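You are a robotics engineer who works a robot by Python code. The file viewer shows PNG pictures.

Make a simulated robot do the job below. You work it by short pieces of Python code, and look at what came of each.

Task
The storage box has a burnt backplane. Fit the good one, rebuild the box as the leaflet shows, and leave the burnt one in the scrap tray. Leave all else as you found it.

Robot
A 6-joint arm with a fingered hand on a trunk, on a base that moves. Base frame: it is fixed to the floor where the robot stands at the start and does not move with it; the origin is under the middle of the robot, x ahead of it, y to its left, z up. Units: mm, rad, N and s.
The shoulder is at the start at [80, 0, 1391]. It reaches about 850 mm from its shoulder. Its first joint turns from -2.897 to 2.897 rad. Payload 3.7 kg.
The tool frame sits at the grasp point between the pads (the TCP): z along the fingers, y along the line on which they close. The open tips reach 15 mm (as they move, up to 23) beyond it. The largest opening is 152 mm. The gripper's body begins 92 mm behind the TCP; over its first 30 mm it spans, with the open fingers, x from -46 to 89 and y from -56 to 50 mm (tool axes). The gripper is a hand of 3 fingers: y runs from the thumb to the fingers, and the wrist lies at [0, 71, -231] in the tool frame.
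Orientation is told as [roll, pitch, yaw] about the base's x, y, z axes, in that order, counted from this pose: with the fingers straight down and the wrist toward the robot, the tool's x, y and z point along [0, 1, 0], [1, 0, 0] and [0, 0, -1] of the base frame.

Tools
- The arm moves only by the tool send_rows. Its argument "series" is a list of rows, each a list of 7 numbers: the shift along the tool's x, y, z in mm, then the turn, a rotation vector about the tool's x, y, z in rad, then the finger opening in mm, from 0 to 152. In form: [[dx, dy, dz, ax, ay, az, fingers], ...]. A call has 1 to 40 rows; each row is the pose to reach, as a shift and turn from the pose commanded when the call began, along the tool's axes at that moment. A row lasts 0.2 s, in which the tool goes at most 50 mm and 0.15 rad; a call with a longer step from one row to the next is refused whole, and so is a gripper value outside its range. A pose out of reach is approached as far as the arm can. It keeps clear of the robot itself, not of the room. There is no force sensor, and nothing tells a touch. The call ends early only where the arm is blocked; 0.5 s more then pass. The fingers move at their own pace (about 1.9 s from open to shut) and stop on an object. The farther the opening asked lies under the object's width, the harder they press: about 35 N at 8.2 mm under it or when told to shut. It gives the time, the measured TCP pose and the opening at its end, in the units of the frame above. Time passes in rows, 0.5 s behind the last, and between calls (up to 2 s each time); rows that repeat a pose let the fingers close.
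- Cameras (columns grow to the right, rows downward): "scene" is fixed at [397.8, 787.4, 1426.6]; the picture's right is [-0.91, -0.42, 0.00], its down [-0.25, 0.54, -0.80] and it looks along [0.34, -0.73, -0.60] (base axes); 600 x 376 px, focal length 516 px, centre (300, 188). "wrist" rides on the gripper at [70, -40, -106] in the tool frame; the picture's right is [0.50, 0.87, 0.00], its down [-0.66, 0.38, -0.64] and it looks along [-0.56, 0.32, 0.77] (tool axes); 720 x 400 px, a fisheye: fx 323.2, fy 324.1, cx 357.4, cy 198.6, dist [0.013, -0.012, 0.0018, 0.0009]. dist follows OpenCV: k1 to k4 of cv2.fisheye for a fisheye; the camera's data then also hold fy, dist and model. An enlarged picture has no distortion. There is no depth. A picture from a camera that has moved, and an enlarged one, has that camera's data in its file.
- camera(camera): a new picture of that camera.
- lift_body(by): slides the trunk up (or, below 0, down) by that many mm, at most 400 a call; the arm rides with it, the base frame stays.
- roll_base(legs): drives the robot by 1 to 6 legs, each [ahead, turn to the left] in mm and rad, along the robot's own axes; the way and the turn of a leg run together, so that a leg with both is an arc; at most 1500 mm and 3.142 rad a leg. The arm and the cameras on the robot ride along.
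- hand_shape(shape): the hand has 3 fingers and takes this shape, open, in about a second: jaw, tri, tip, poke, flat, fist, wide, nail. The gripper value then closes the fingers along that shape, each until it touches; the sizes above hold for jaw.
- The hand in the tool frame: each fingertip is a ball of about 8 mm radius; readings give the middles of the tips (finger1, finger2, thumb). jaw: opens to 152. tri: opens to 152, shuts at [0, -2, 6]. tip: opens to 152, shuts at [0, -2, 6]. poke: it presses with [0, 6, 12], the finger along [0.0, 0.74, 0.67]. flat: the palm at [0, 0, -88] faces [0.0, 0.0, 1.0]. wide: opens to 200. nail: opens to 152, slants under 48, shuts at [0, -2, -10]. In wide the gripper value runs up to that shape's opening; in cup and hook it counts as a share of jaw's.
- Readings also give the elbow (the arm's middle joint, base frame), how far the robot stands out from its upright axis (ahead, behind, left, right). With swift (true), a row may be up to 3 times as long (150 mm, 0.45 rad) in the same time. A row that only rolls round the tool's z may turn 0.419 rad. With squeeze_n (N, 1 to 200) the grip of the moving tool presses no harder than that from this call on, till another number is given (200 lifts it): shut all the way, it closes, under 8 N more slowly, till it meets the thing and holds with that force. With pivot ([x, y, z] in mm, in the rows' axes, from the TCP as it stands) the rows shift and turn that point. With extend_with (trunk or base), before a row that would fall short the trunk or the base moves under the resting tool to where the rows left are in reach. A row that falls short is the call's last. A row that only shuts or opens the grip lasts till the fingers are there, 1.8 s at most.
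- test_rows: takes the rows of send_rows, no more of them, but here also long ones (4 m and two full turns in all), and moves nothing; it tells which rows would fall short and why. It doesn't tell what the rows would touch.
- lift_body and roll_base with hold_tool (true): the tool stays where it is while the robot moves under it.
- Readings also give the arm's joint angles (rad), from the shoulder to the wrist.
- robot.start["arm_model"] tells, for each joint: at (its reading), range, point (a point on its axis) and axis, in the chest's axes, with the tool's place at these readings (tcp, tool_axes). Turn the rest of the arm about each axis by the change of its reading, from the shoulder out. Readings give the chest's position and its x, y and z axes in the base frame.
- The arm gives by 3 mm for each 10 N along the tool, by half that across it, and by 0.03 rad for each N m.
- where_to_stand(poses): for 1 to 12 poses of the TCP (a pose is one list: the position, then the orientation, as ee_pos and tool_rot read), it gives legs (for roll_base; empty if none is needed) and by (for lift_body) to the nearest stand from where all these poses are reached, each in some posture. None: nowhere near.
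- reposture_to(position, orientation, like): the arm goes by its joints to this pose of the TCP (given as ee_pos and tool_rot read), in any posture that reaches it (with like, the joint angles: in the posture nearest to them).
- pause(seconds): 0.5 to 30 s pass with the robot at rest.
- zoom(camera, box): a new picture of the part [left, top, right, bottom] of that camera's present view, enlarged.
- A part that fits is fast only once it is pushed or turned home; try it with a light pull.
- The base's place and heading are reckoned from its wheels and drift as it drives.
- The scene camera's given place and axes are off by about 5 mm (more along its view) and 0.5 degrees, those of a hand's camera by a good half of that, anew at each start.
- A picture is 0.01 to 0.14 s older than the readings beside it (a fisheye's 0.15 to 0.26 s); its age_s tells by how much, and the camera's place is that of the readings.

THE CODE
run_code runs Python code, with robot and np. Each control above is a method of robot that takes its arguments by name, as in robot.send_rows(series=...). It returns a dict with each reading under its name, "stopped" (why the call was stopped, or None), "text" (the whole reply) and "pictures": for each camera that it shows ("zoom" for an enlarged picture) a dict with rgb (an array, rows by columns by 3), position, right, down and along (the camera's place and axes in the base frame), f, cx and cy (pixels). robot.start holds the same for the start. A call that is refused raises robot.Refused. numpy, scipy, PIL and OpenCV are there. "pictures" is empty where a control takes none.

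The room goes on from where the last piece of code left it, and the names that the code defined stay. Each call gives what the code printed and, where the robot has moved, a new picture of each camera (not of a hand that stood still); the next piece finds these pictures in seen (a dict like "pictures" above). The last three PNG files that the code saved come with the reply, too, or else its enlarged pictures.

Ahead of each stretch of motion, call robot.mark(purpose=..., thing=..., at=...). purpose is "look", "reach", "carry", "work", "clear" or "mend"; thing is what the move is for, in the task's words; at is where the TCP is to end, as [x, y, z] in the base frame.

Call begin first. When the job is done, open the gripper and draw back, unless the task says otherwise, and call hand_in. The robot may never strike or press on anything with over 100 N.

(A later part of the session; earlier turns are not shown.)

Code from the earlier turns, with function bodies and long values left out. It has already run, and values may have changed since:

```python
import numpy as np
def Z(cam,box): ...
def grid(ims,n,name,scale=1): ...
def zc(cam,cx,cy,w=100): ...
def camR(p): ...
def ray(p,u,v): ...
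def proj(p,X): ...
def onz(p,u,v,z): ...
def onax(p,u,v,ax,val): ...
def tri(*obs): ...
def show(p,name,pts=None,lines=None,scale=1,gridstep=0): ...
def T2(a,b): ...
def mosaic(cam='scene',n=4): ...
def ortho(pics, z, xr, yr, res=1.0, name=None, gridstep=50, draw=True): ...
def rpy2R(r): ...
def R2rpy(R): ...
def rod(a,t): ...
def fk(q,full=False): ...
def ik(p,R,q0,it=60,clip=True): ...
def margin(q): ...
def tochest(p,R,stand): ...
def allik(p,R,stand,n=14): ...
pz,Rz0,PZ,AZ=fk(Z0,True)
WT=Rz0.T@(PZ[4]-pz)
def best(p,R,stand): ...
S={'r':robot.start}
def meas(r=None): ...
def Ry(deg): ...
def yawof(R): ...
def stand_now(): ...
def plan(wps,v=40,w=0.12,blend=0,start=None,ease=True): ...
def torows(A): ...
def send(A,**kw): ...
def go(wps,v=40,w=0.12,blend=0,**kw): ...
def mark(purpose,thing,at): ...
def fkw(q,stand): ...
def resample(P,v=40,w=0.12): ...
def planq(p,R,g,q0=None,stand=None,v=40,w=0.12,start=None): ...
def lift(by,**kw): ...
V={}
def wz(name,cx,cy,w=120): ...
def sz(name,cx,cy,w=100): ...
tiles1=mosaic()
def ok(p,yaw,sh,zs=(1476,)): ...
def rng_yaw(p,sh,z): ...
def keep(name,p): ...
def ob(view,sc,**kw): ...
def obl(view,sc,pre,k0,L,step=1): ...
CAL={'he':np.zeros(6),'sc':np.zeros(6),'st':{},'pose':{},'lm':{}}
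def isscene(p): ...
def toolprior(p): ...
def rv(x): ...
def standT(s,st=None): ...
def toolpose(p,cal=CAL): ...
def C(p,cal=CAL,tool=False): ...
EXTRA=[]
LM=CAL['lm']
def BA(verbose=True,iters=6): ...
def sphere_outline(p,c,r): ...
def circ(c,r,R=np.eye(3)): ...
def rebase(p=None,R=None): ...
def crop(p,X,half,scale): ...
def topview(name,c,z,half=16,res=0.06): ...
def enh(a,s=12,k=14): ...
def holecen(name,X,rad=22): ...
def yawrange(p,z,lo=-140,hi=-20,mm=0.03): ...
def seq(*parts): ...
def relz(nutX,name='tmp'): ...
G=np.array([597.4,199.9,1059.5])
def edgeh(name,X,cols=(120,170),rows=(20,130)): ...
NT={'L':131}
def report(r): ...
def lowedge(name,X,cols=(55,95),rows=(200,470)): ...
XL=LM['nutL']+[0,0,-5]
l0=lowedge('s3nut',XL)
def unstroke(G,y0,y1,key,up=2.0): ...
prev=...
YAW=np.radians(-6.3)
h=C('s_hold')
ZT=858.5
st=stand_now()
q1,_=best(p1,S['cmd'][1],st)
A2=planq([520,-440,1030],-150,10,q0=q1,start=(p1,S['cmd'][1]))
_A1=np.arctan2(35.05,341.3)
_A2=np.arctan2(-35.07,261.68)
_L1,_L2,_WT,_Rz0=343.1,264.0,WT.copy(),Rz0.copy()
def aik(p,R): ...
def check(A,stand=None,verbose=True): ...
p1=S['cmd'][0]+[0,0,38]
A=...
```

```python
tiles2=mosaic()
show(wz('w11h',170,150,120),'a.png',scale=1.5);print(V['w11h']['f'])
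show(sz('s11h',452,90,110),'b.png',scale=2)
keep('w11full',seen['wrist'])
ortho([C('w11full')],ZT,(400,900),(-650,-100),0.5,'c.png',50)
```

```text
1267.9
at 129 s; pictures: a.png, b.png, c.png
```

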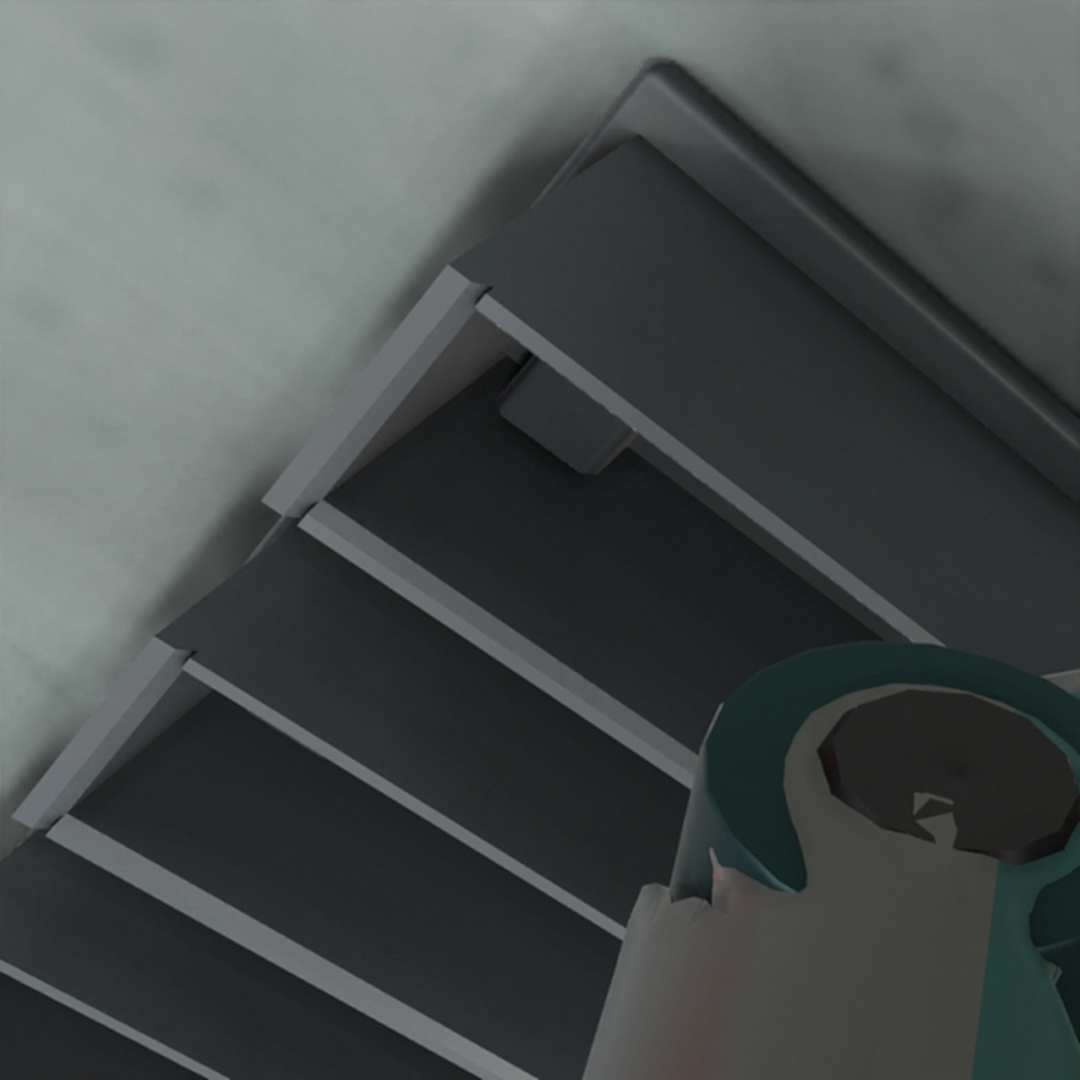

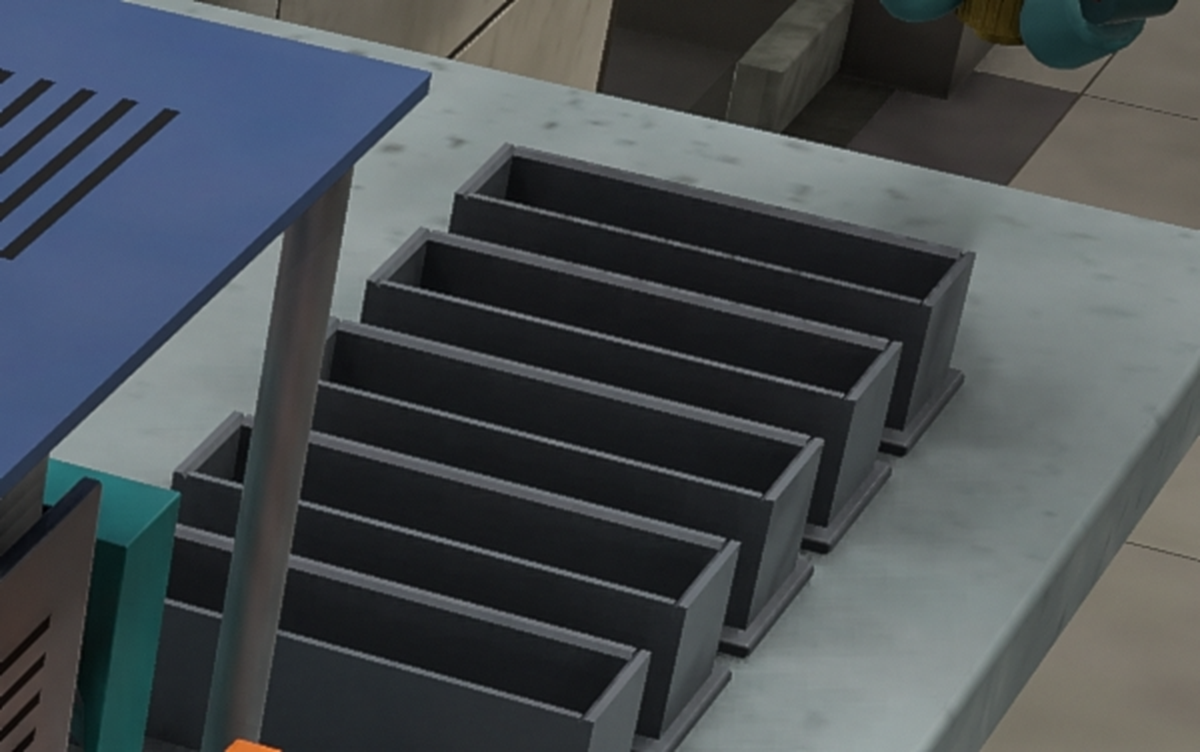

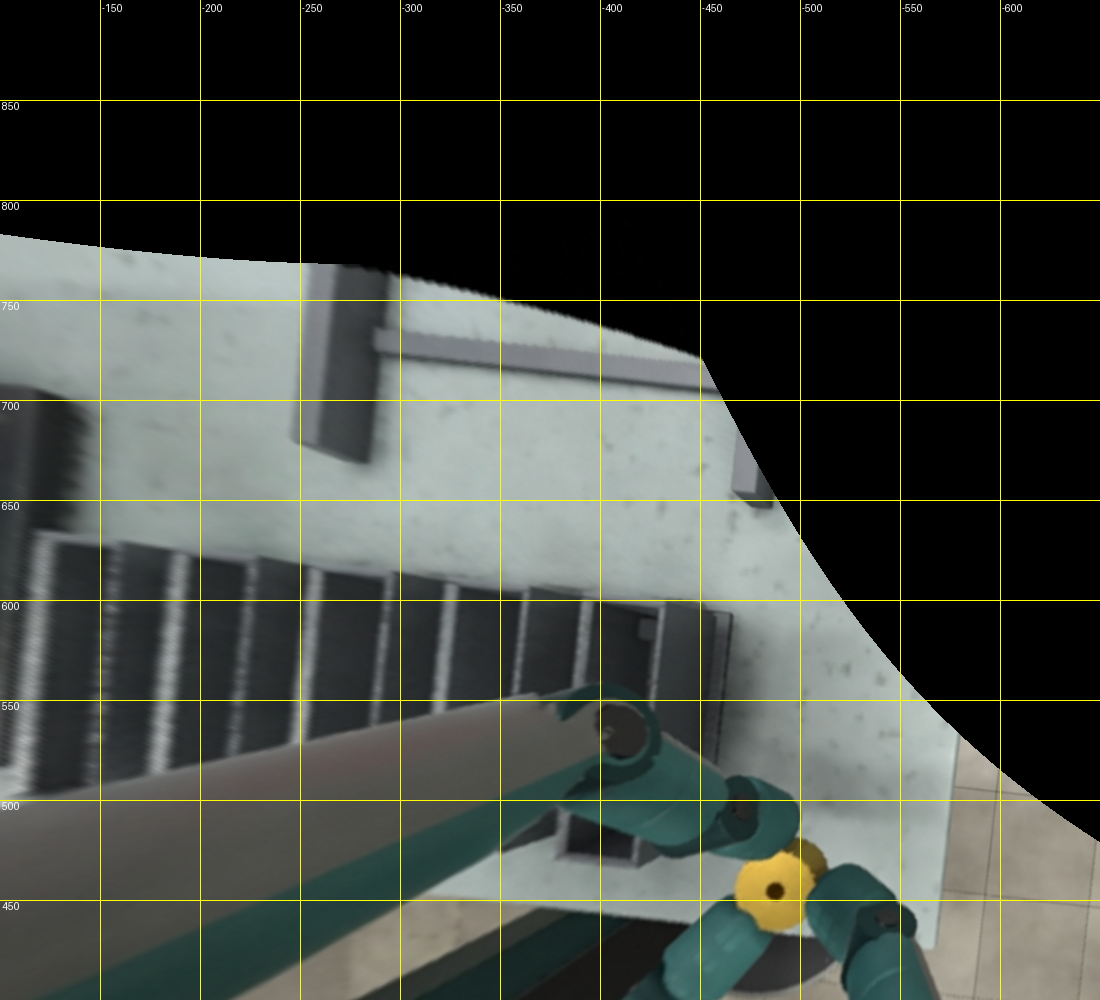

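```python
ob('w11h',1.5,H5BR=(450,266),H5BL=(262,501),H4BR=(154,638),H4BL=(13,817))
ob('w11',1.5,H5FR=(279,836),H5FL=(149,917))
ob('s11h',2,H5BR=(508,144),H5BL=(455,192),H5FR=(975,253),H5FL=(931,307),H4BR=(423,228),H4BL=(367,280),H4FR=(902,342),H4FL=(854,401),H3FR=(823,438),H3FL=(771,501),H2FR=(739,541),H2FL=(686,609),H1FR=(650,651),H1FL=(592,724),H2BR=(236,411),H2BL=(174,473),spk1=(455,141),spk2=(390,148))
BA()
for k in ('H5BR','H5BL','H5FR','H5FL','H4BR','H4BL','nutL','h1FR','cw'): print(k,LM[k])
def onaxis(name,u,v):
    o,d=ray(C(name,tool=True),u,v);s=-(o[:2]@d[:2])/(d[:2]@d[:2]);return o+s*d
print('nut top in tool',onaxis('w11',553/1.5,681/1.5),onaxis('w4nut',564/1.5,620/1.5))
print('base corner',onax(C('w11h'),640/1.5,135/1.5,1,LM['H5BR'][1]))
show(sz('s11stud',345,135,60),'a.png',scale=2)
ob('s11stud',2)
ims=[np.array(ortho([C(k)],ZT,(480,620),(-600,-460),0.25,None,0)) for k in ('s11h','w11')]
grid(ims,2,'b.png')
```

```text
it 1 chi img 38.8 246 prior 18.1 he [-0.67 -2.42 -0.64] [ 0.1  -0.14 -0.15] sd [0.8  0.67 1.87] [0.06 0.08 0.1 ]
sc [-18.48   7.65  -3.88] [-0.45  0.32  1.12]
stands {0: ([-3.8, 12.7], 1.4)}
H5BR [ 590.38 -462.64  894.75]
H5BL [ 594.11 -429.88  894.84]
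H5FR [ 483.1  -451.3   894.68]
H5FL [ 486.84 -418.38  894.58]
H4BR [ 596.49 -407.92  894.79]
H4BL [ 600.13 -375.11  894.65]
nutL [ 598.03  199.39 1057.26]
h1FR [560.16 247.6  862.75]
cw [651.3  343.69 879.33]
nut top in tool [-0.23 -0.39  0.64] [-0.2  -0.33  1.14]
base corner [ 590.5  -462.64  864.96]
at 129 s; pictures: a.png, b.png
```

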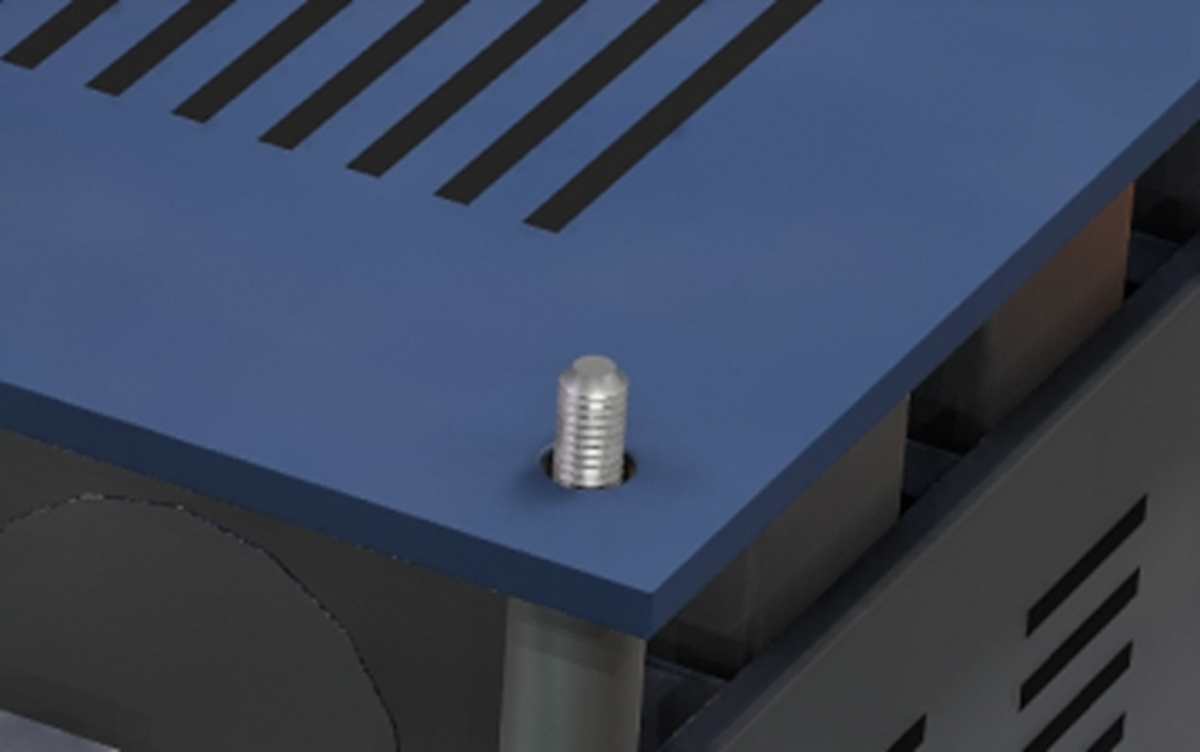

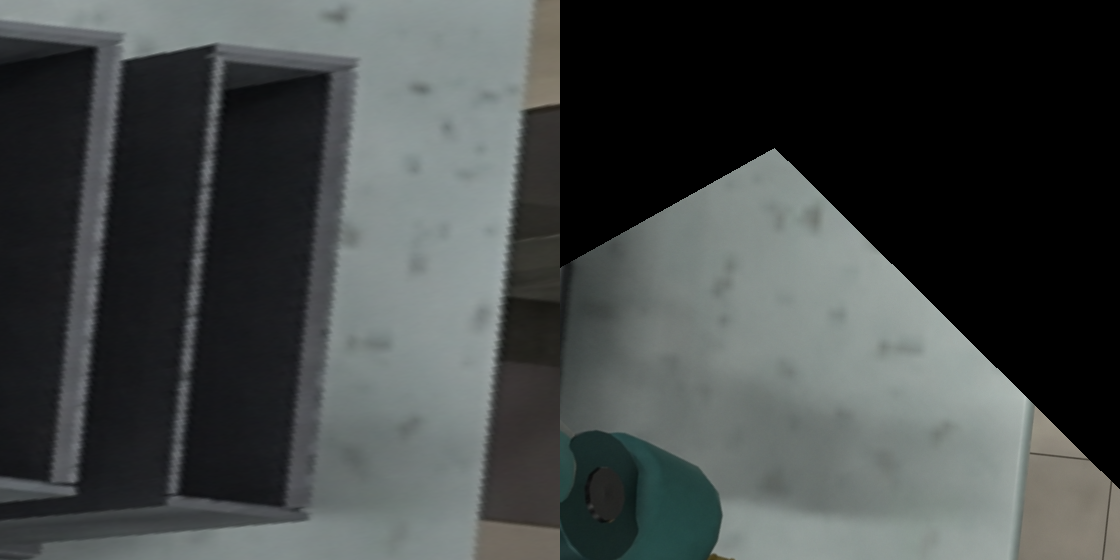

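```python
tp=toolpose(V['w11'])[0];print(tp,S['cmd'][0])
rebase(0.5*(tp+S['cmd'][0]))
N1=np.array([490,-524,876.6])
mark('carry','near lid nut',N1)
A=seq(('m',[(N1+[0,0,10],)],dict(v=22)),('m',[(N1,)],dict(v=4)))
if check(A):
    send(A);S['vb']=0
    print(S['r']['fingertips'])
    show(wz('w12',358,150,200),'a.png',scale=1.2)
    show(sz('s12',490,75,60),'b.png',scale=1.5)
```

```text
[ 493.97 -526.34  931.95] [ 495. -525.  930.]
rows 8 min margin 0.54 at 0 max joint step 0.05
t 130.7  pos [ 491.2 -524.2  876.5] yaw -164.9 err [ 1.2 -0.2 -0.1] [ 0.1 -0.2  0.1] gap 23.9 trunk 1437.5
[[15.4, 8.8, 4.8], [-14.8, 8.3, 4.9], [-0.6, -17.9, 5.0]]
at 131 s; pictures: scene, wrist, a.png, b.png
```

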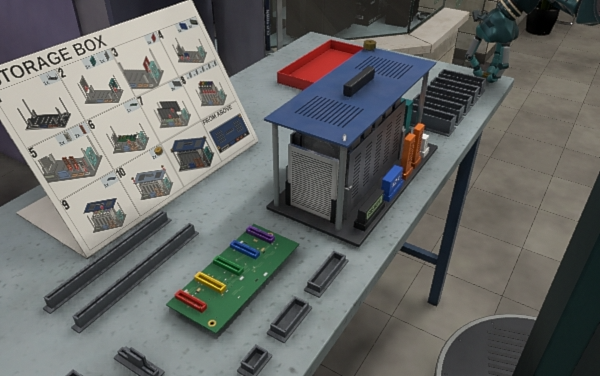

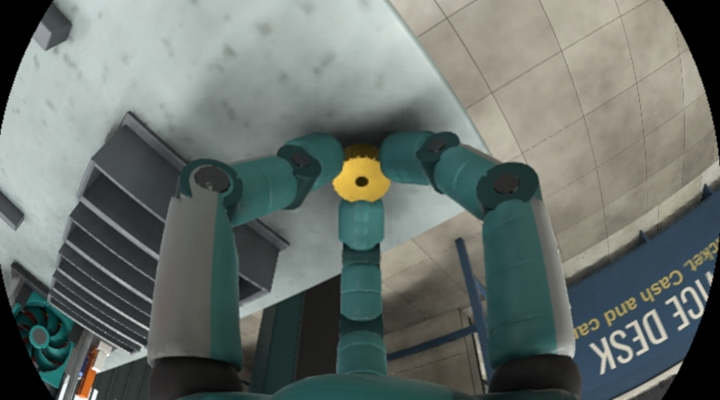

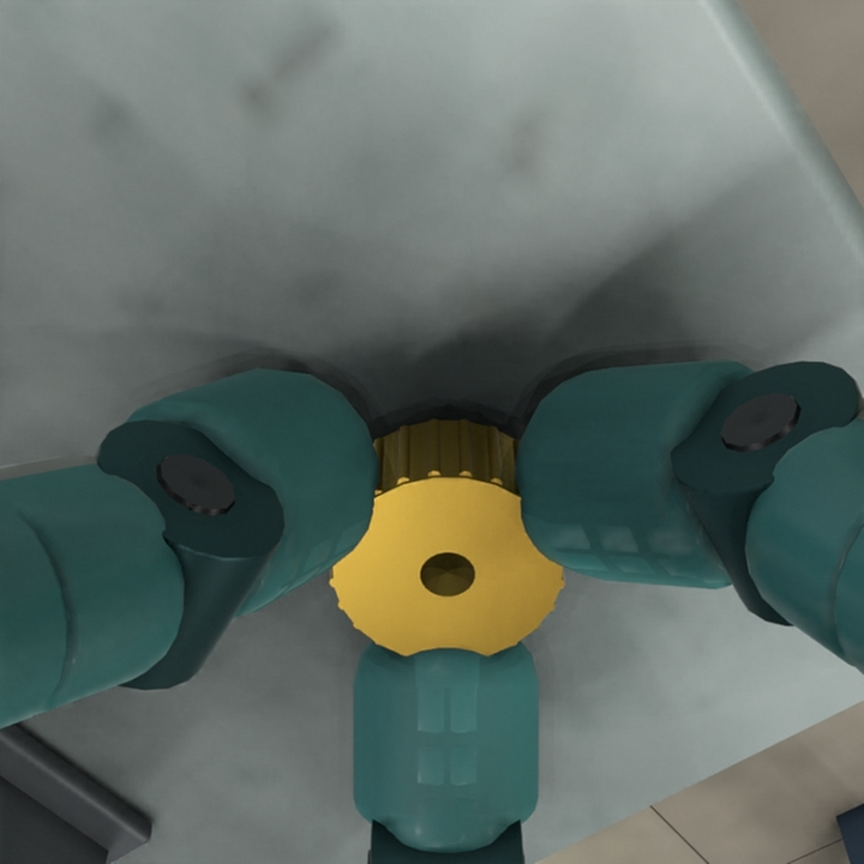

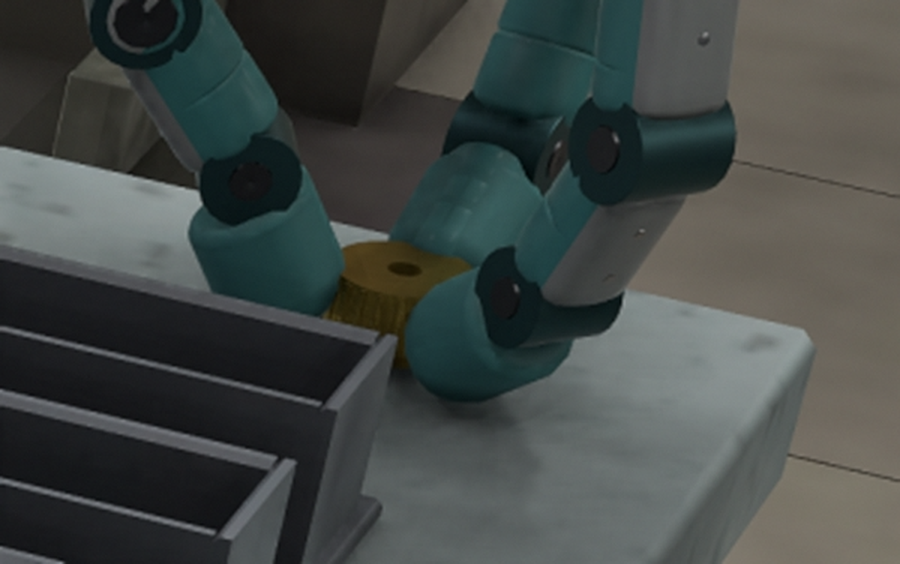

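```python
mark('clear','near lid nut',N1+[0,0,40])
send(seq(('g',40)))
lift(40)
wz('w13',358,130,200);sz('s13',490,75,60)
NR=onz(C('s_lid'),601/2,111/2,1057.5);print(NR)
P=np.array([NR[0],NR[1],1088])
mark('reach','far lid nut',P)
A=seq(('m',[([560,-450,1000],-163),([660,-290,1092],-161),(P,-160,40)],dict(blend=1.5,v=42)))
if check(A):
    send(A)
    show(wz('w14',358,130,200),'a.png',scale=1.5)
    show(sz('s14',370,45,80),'b.png',scale=1.5)
    show(V['w13'],'c.png',scale=1)
```

```text
t 132.2  pos [ 490.4 -523.2  876. ] yaw -164.9 err [ 0.4  0.8 -0.6] [ 0.2 -0.2  0.1] gap 38.4 trunk 1437.5
t 133.3  pos [ 489.7 -523.3  915. ] yaw -164.9 err [-0.3  0.7 -1.6] [ 0.2 -0.2  0.1] gap 39.4 trunk 1474.2
[ 682.56 -136.25 1057.5 ]
rows 14 min margin 0.08 at 13 max joint step 0.10
t 136.5  pos [ 683.5 -136.6 1088.2] yaw -160.1 err [ 0.9 -0.4  0.2] [-0.4  0.2 -0.1] gap 39.4 trunk 1474.2
at 137 s; pictures: scene, wrist, a.png, b.png, c.png
```

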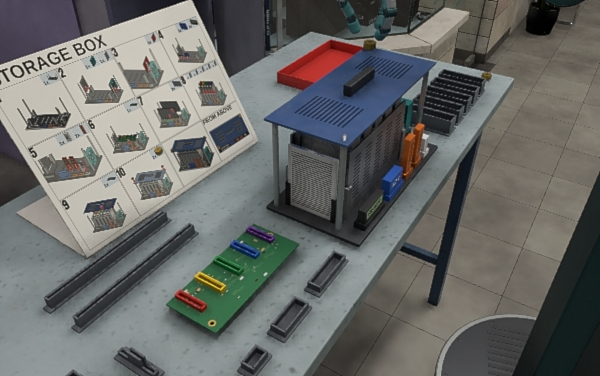

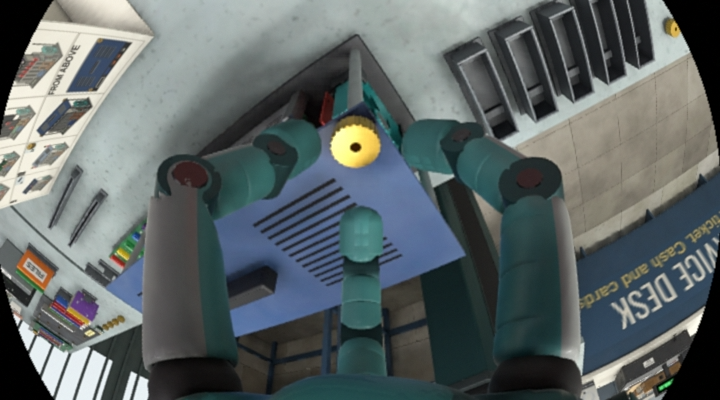

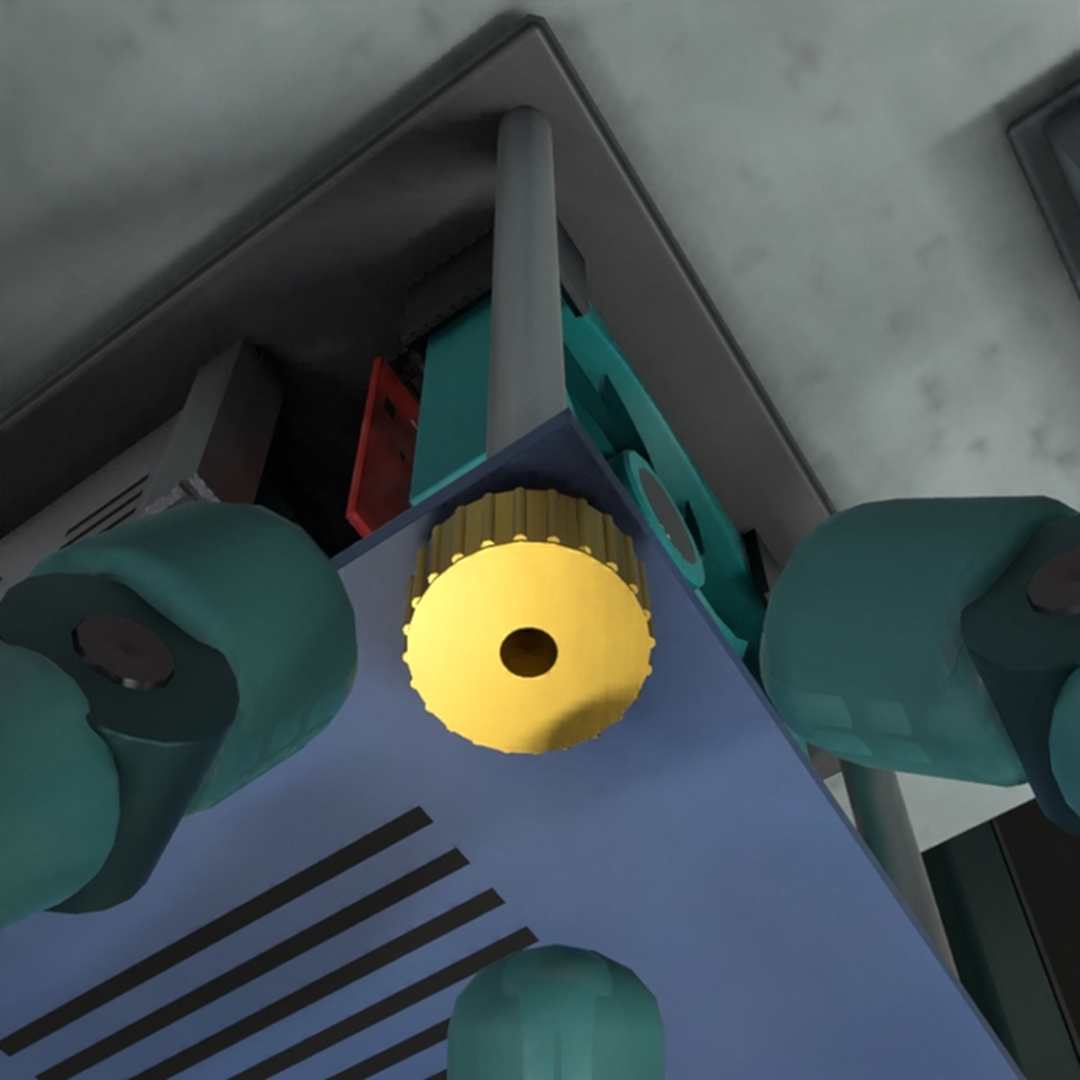

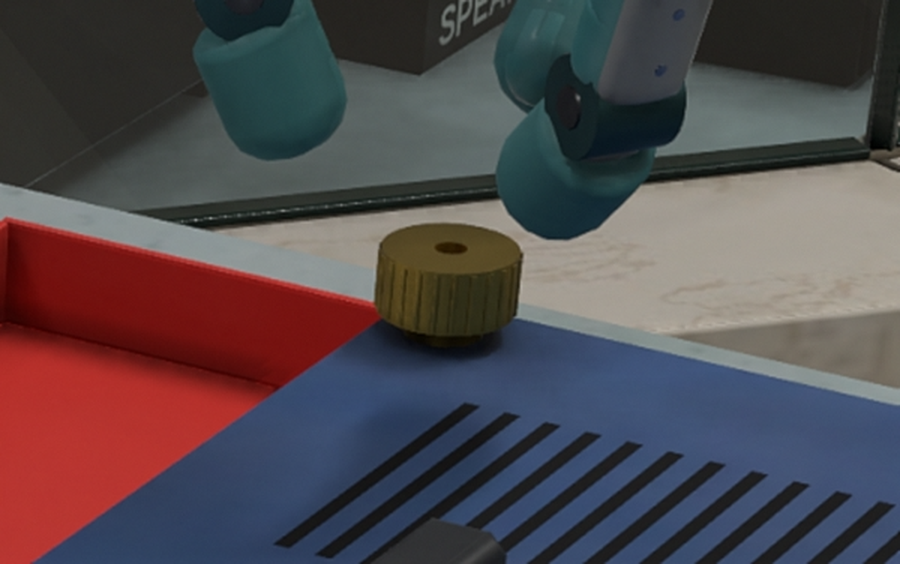

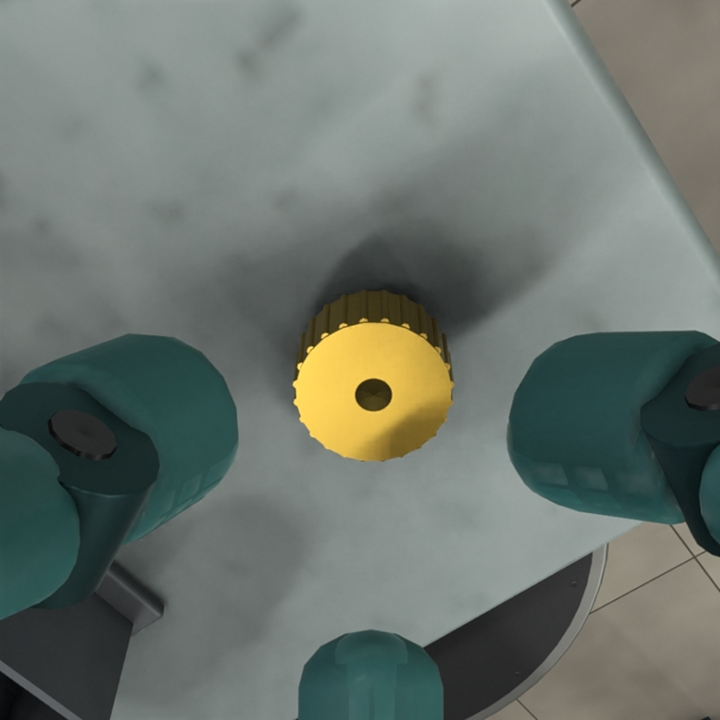

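```python
show(wz('w14h',520,70,150),'a.png',scale=1.5);print(V['w14h']['f'])
show(wz('w14l',330,240,260),'b.png',scale=1.5)
show(sz('s14l',385,72,110),'c.png',scale=2)
```

```text
972.0
at 137 s; pictures: a.png, b.png, c.png
```

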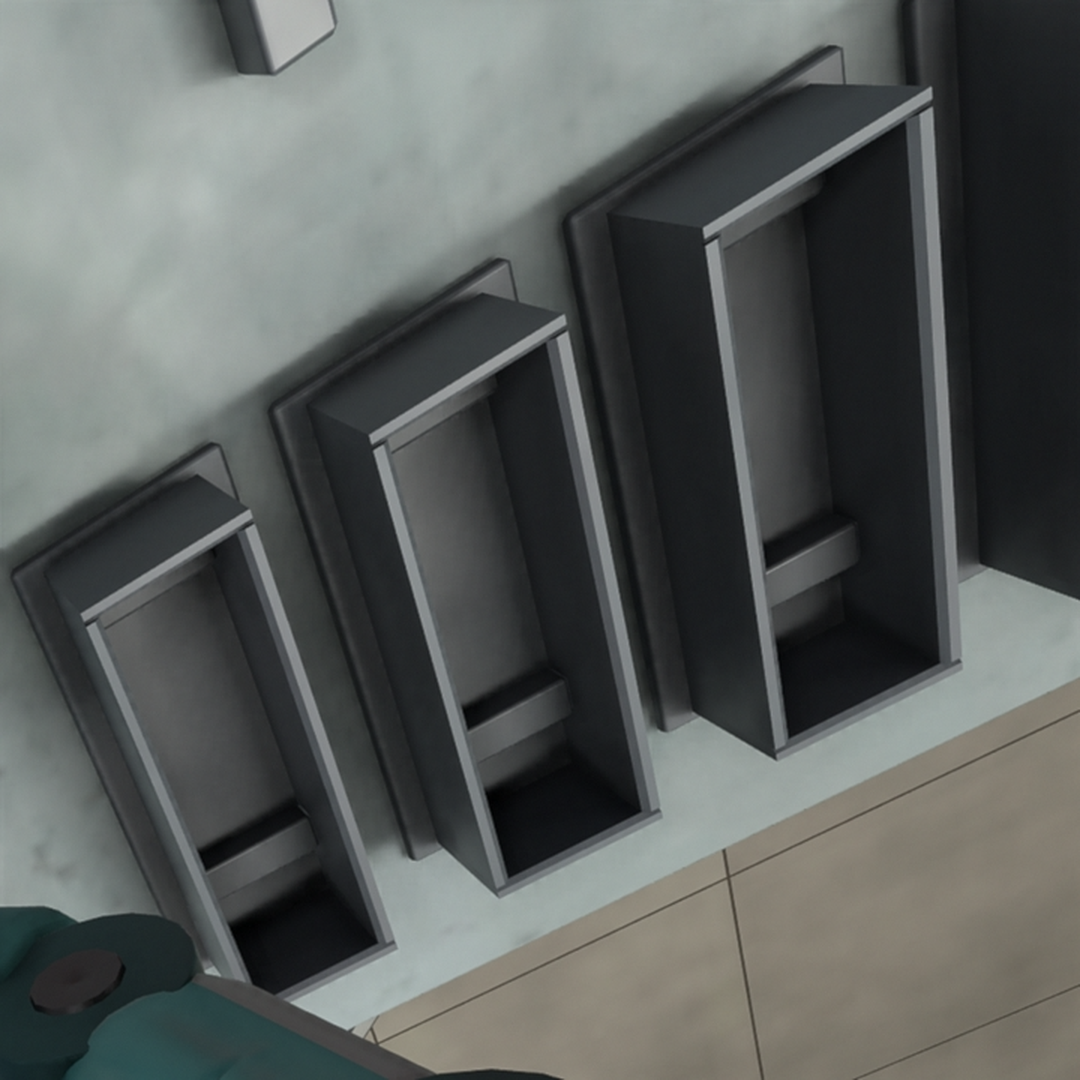

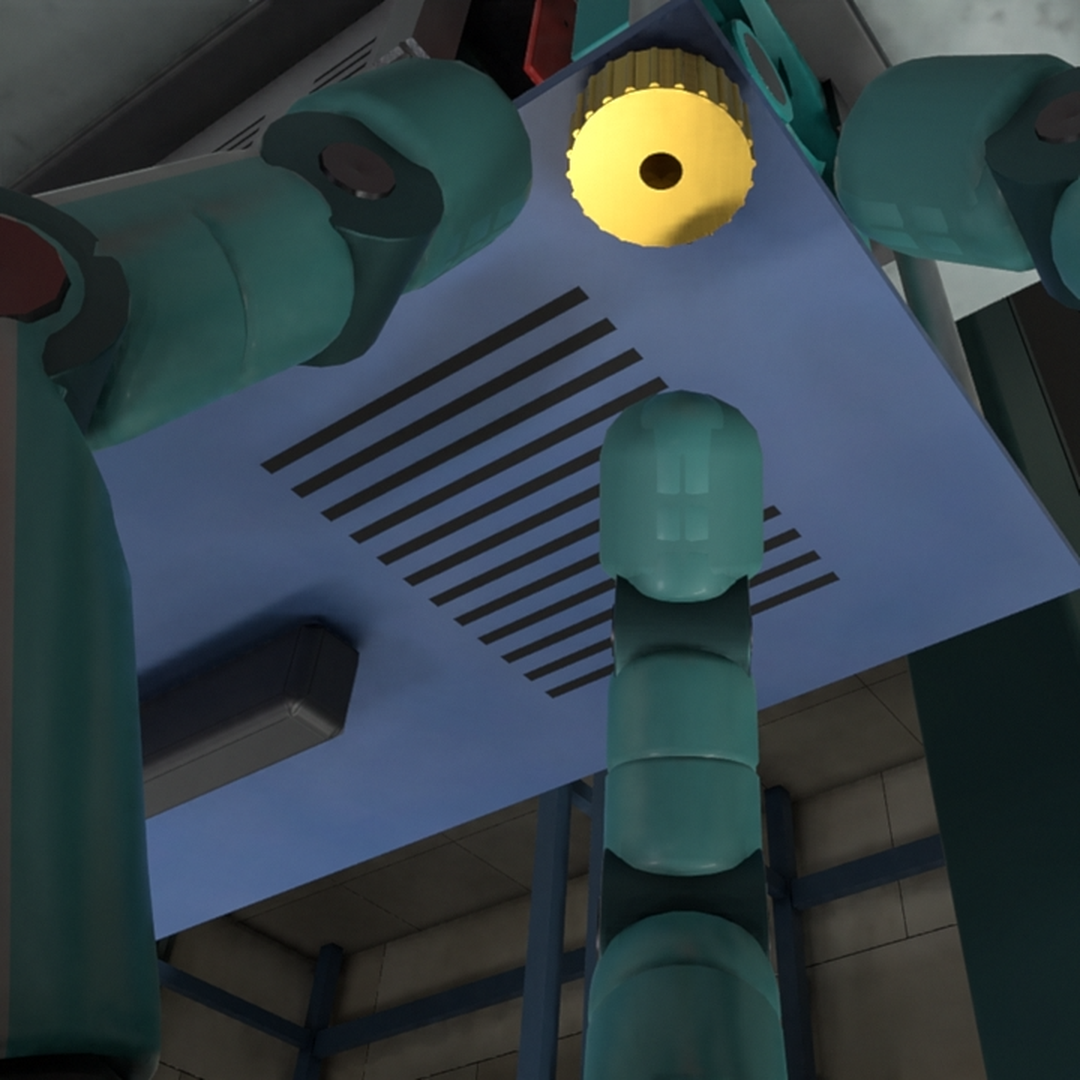

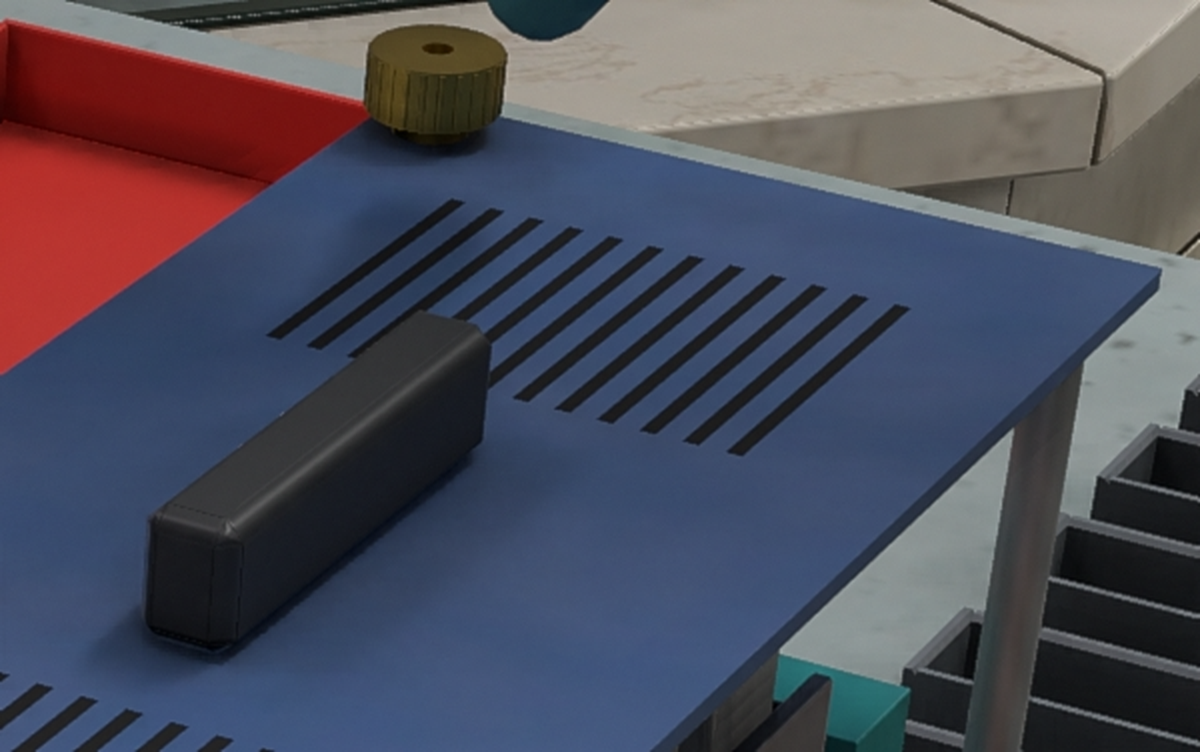

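```python
obl('w14l',1.5,'M',11,[(266,469),(296,494),(327,517),(355,540),(382,562),(408,582),(433,603),(458,622),(482,641),(505,660),(528,678),(550,695)],-1)
ob('w14l',1.5,Q11=(584,291),Q10=(612,323),Q9=(638,353),Q3=(776,510),Q2=(798,532),Q1=(818,555),Q0=(836,576))
ob('s14l',2,M11=(274,337),M10=(315,348),M5=(522,400),M4=(564,410),M3=(607,421),M2=(650,432),M1=(693,443),M0=(737,454),Q11=(458,200),Q10=(496,210),Q9=(536,219),Q3=(777,277),Q2=(818,286),Q1=(860,296),Q0=(902,307),nutR=(437,48),lidFR=(1161,269))
ob('w14',1.5,nutR=(529,652),lidBR=(570,408))
ob('w14h',1.5,H1BL=(81,615),H1BR=(250,510),H1FR=(397,948),H2BL=(370,436),H2BR=(565,315),H2FR=(661,815),H2FL=(499,896),H3BL=(703,229),H3BR=(932,87),H3FR=(962,666),H3FL=(777,759))
BA()
for k in ('nutR','nutL','M0','Q0','Q11','L1','H1FR','H2FR','H2BR','H2BL','H3FR','H4BR','H5FR','H5BR'): print(k,LM[k])
tp=toolpose(V['w14'])[0];print(tp,S['cmd'][0])
```

```text
it 2 chi img 56.2 338 prior 39.3 he [ 0.83 -2.81 -0.17] [ 0.05 -0.01 -0.24] sd [0.68 0.65 1.86] [0.06 0.07 0.09]
sc [-19.07  11.32  -2.32] [-0.38  0.28  1.15]
stands {0: ([-4.0, 12.4], 1.38)}
nutR [ 683.79 -135.21 1056.89]
nutL [ 599.61  199.14 1055.55]
M0 [ 592.79  -27.8  1042.01]
Q0 [ 585.6   -97.14 1041.99]
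Q11 [ 668.09 -106.22 1042.05]
L1 [ 622.88  169.29 1040.97]
H1FR [ 507.76 -232.41  892.96]
H2FR [ 502.05 -287.55  892.73]
H2BR [ 609.81 -299.39  892.65]
H2BL [ 613.34 -266.19  892.38]
H3FR [ 496.05 -342.8   892.67]
H4BR [ 597.75 -408.47  892.95]
H5FR [ 483.76 -452.08  892.77]
H5BR [ 591.72 -463.39  892.88]
[ 682.46 -136.65 1088.41] [ 682.56 -136.25 1088.  ]
at 137 s; pictures: none, as the robot has not moved
```

```python
def circum(t):
    t=np.array(t)[:,:2];A_=2*(t[1:]-t[0]);b=(t[1:]**2).sum(1)-(t[0]**2).sum();return np.linalg.solve(A_,b)
ob('w4nut',1.5,nutL=(564,620),L0=(984,232),L1=(997,120),h1FR=(262,63))
ob('w5nut',1.5,nutL=(563,625),L0=(925,697),L1=(1023,671))
def intool(c,view,X):
    t,R=toolpose(V[view],c);return R.T@(X-t)
c4=circum([[14.9,8.7,6.0],[-14.4,7.8,4.8],[-0.4,-18.3,5.4]]);c5=circum([[14.9,8.7,6.0],[-13.6,7.4,5.5],[-0.4,-18.3,5.4]]);print(c4,c5)
EXTRA[:]=[lambda c:(intool(c,'w4nut',c['lm']['nutL'])[:2]-c4)/0.6,lambda c:(intool(c,'w5nut',c['lm']['nutL'])[:2]-c5)/0.6]
BA()
for t,d in CAL['pose'].items(): print(t,d[:3],np.degrees(d[3:]))
for k in ('nutR','nutL','M0','L1','H1FR','H5BR'): print(k,LM[k])
print(intool(CAL,'w4nut',LM['nutL']),intool(CAL,'w5nut',LM['nutL']),toolpose(V['w14'])[0],intool(CAL,'w14',LM['nutR']))
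```

```text
[ 0.53 -0.99] [ 1.08 -1.3 ]
it 2 chi img 64.7 352 prior 48.4 he [ 0.29 -3.13 -0.12] [ 0.05 -0.03 -0.28] sd [0.46 0.4  1.86] [0.05 0.07 0.08]
sc [-18.87   9.55  -1.95] [-0.35  0.35  1.19]
stands {0: ([-3.7, 12.1], 1.41)}
0 [-0.23  0.09  0.05] [ 0.01 -0.01 -0.02]
4.6 [ 0.19 -0.12 -0.68] [-0.    0.07  0.02]
16.6 [-0.03 -0.9   0.01] [-0.01 -0.04 -0.02]
20.1 [0.66 0.46 0.91] [ 0.05 -0.02  0.03]
128.6 [0.59 0.07 0.03] [ 0.   -0.01 -0.02]
136.5 [-1.34 -0.57  0.28] [-0.04  0.07  0.05]
23.1 [-0.02  0.63 -0.06] [ 0.01 -0.04 -0.02]
25.4 [ 0.14  0.31 -0.53] [-0.    0.   -0.01]
nutR [ 683.64 -134.74 1057.01]
nutL [ 599.28  199.15 1056.16]
M0 [ 592.74  -27.6  1042.32]
L1 [ 622.56  169.28 1041.4 ]
H1FR [ 507.86 -231.96  893.42]
H5BR [ 591.87 -462.81  892.97]
[ 1.16 -0.84  1.65] [ 0.9  -0.76  1.51] [ 682.21 -136.76 1088.48] [-1.6  -2.21 31.45]
at 137 s; pictures: none, as the robot has not moved
```

```python
rebase(toolpose(V['w14'])[0])
G=np.array([683.4,-134.9,1059.0]);print(yawrange(G,stand_now()[3],-170,-30))
mark('reach','far lid nut',G)
NT['R']=0
send(seq(('m',[(G,-161,36)],dict(v=12)),('g',10)),squeeze_n=28)
sz('s15',370,45,80);wz('w15',358,170,160)
print(S['r']['fingertips'],onaxis('w15',376,413))
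mark('work','far lid nut',G)
A=seq(('m',[(G+[0,0,0.5],-60,10)],dict(w=0.25)))
if check(A):
    send(A);NT['R']+=101
    wz('w16',358,170,160);sz('s16',370,45,80)
    grid([V['w15'],V['w16']],2,'a.png');grid([V['s15'],V['s16']],2,'b.png')
```

```text
[(-163, -56), (-46, -46)]
t 138.7  pos [ 684.2 -135.8 1057.1] yaw -161.2 err [ 0.8 -0.9 -1.9] [-0.1 -0.3 -0.2] gap 24.8 trunk 1474.2
[[16.0, 8.8, 5.2], [-15.1, 9.1, 3.7], [0.2, -16.1, 4.0]] [-0.06 -0.1   3.56]
rows 10 min margin 0.04 at 9 max joint step 0.21
t 141.1  pos [ 682.8 -135.1 1057.3] yaw -59.8 err [-0.6 -0.2 -2.2] [0.2 0.1 0.2] gap 23.9 trunk 1475.5
at 141 s; pictures: scene, wrist, a.png, b.png
```

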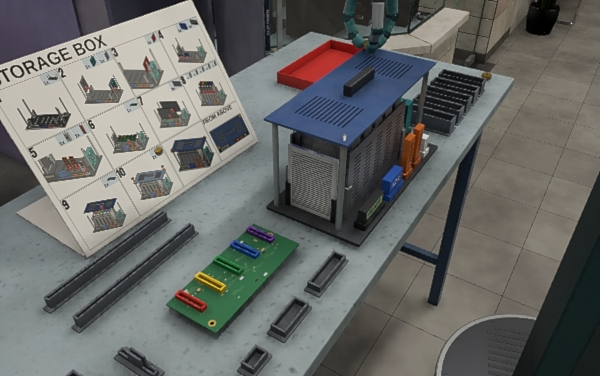

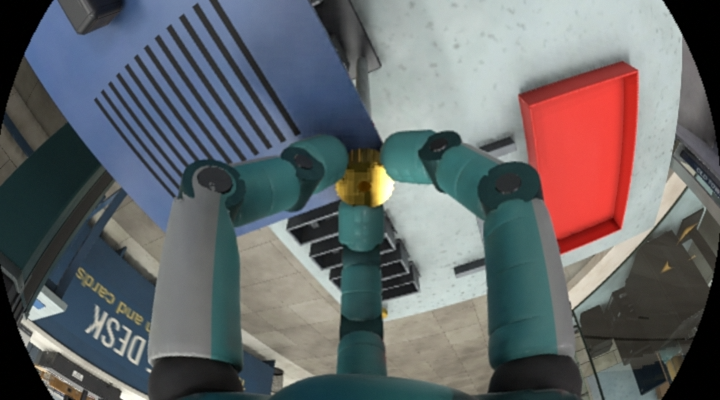

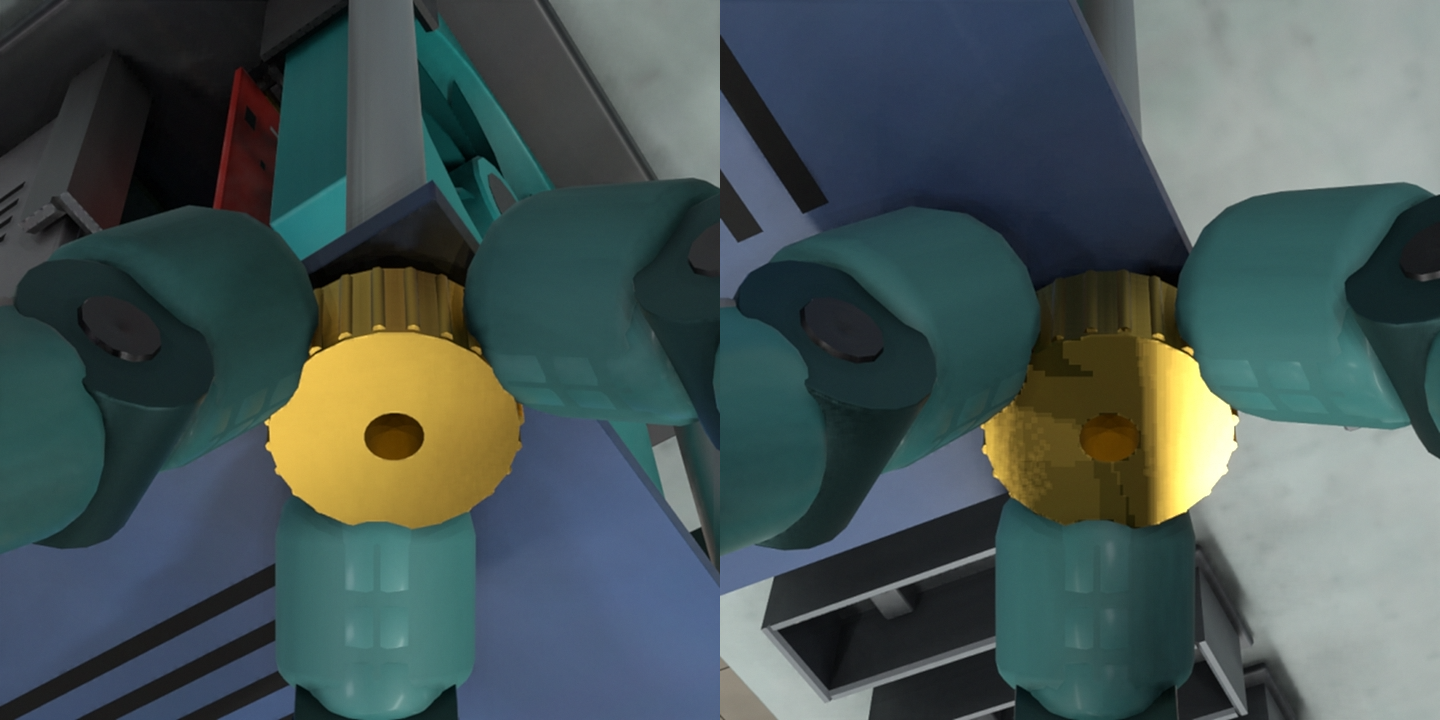

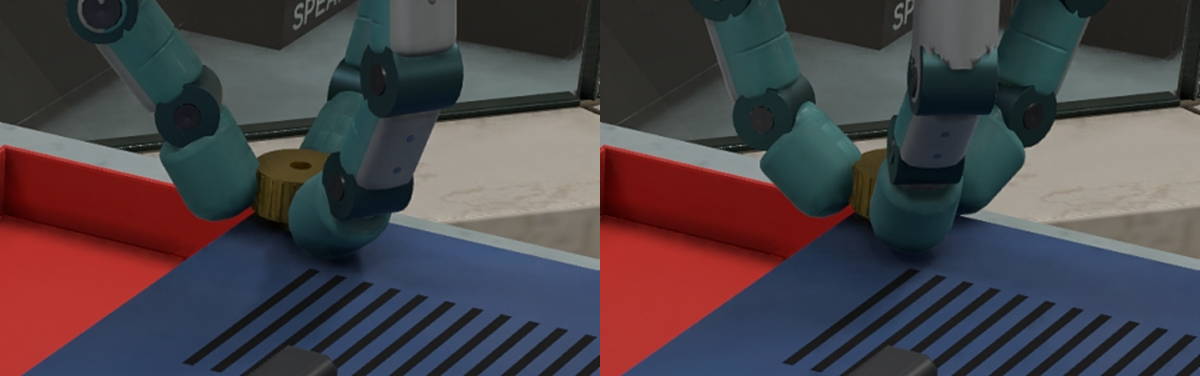

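```python
def topedge(p,cols=(259,268),rows=(120,175)):
    c=p['rgb'].astype(float)[rows[0]:rows[1],cols[0]:cols[1]]
    gold=np.clip(((c[...,0]-c[...,2])/(c.sum(2)+20)-0.11)/0.08,0,1)
    return gold.sum(0).mean()
pxmm=-(proj(C('s16'),LM['nutR']+[0,0,1])-proj(C('s16'),LM['nutR']))[1]
t0=topedge(V['s16']);prev=0;print(pxmm,t0)
G=np.array([683.4,-135.2,1059.6])
for i in range(13):
    G[2]+=0.22
    unstroke(G,-162,-59,'R',1.0 if i<11 else 2.5)
    sz('tmp',370,45,80);h=(topedge(V['tmp'])-t0)/pxmm
    print('turned',NT['R'],'rise',round(h,2))
    if h-prev>0.8 or h-prev<-0.15 or S['r']['stopped']: break
    prev=h
wz('w17',358,170,160)
show(V['tmp'],'a.png',scale=1.5);show(V['w17'],'b.png')
```

```text
3.7645326476267655 19.125155083174
t 146.5  pos [ 680.9 -135.6 1059.3] yaw -59.0 err [-2.5 -0.4 -1.5] [ 0.   0.4 -0. ] gap 25.7 trunk 1475.3
turned 204 rise -1.01
at 146 s; pictures: scene, wrist, a.png, b.png
```

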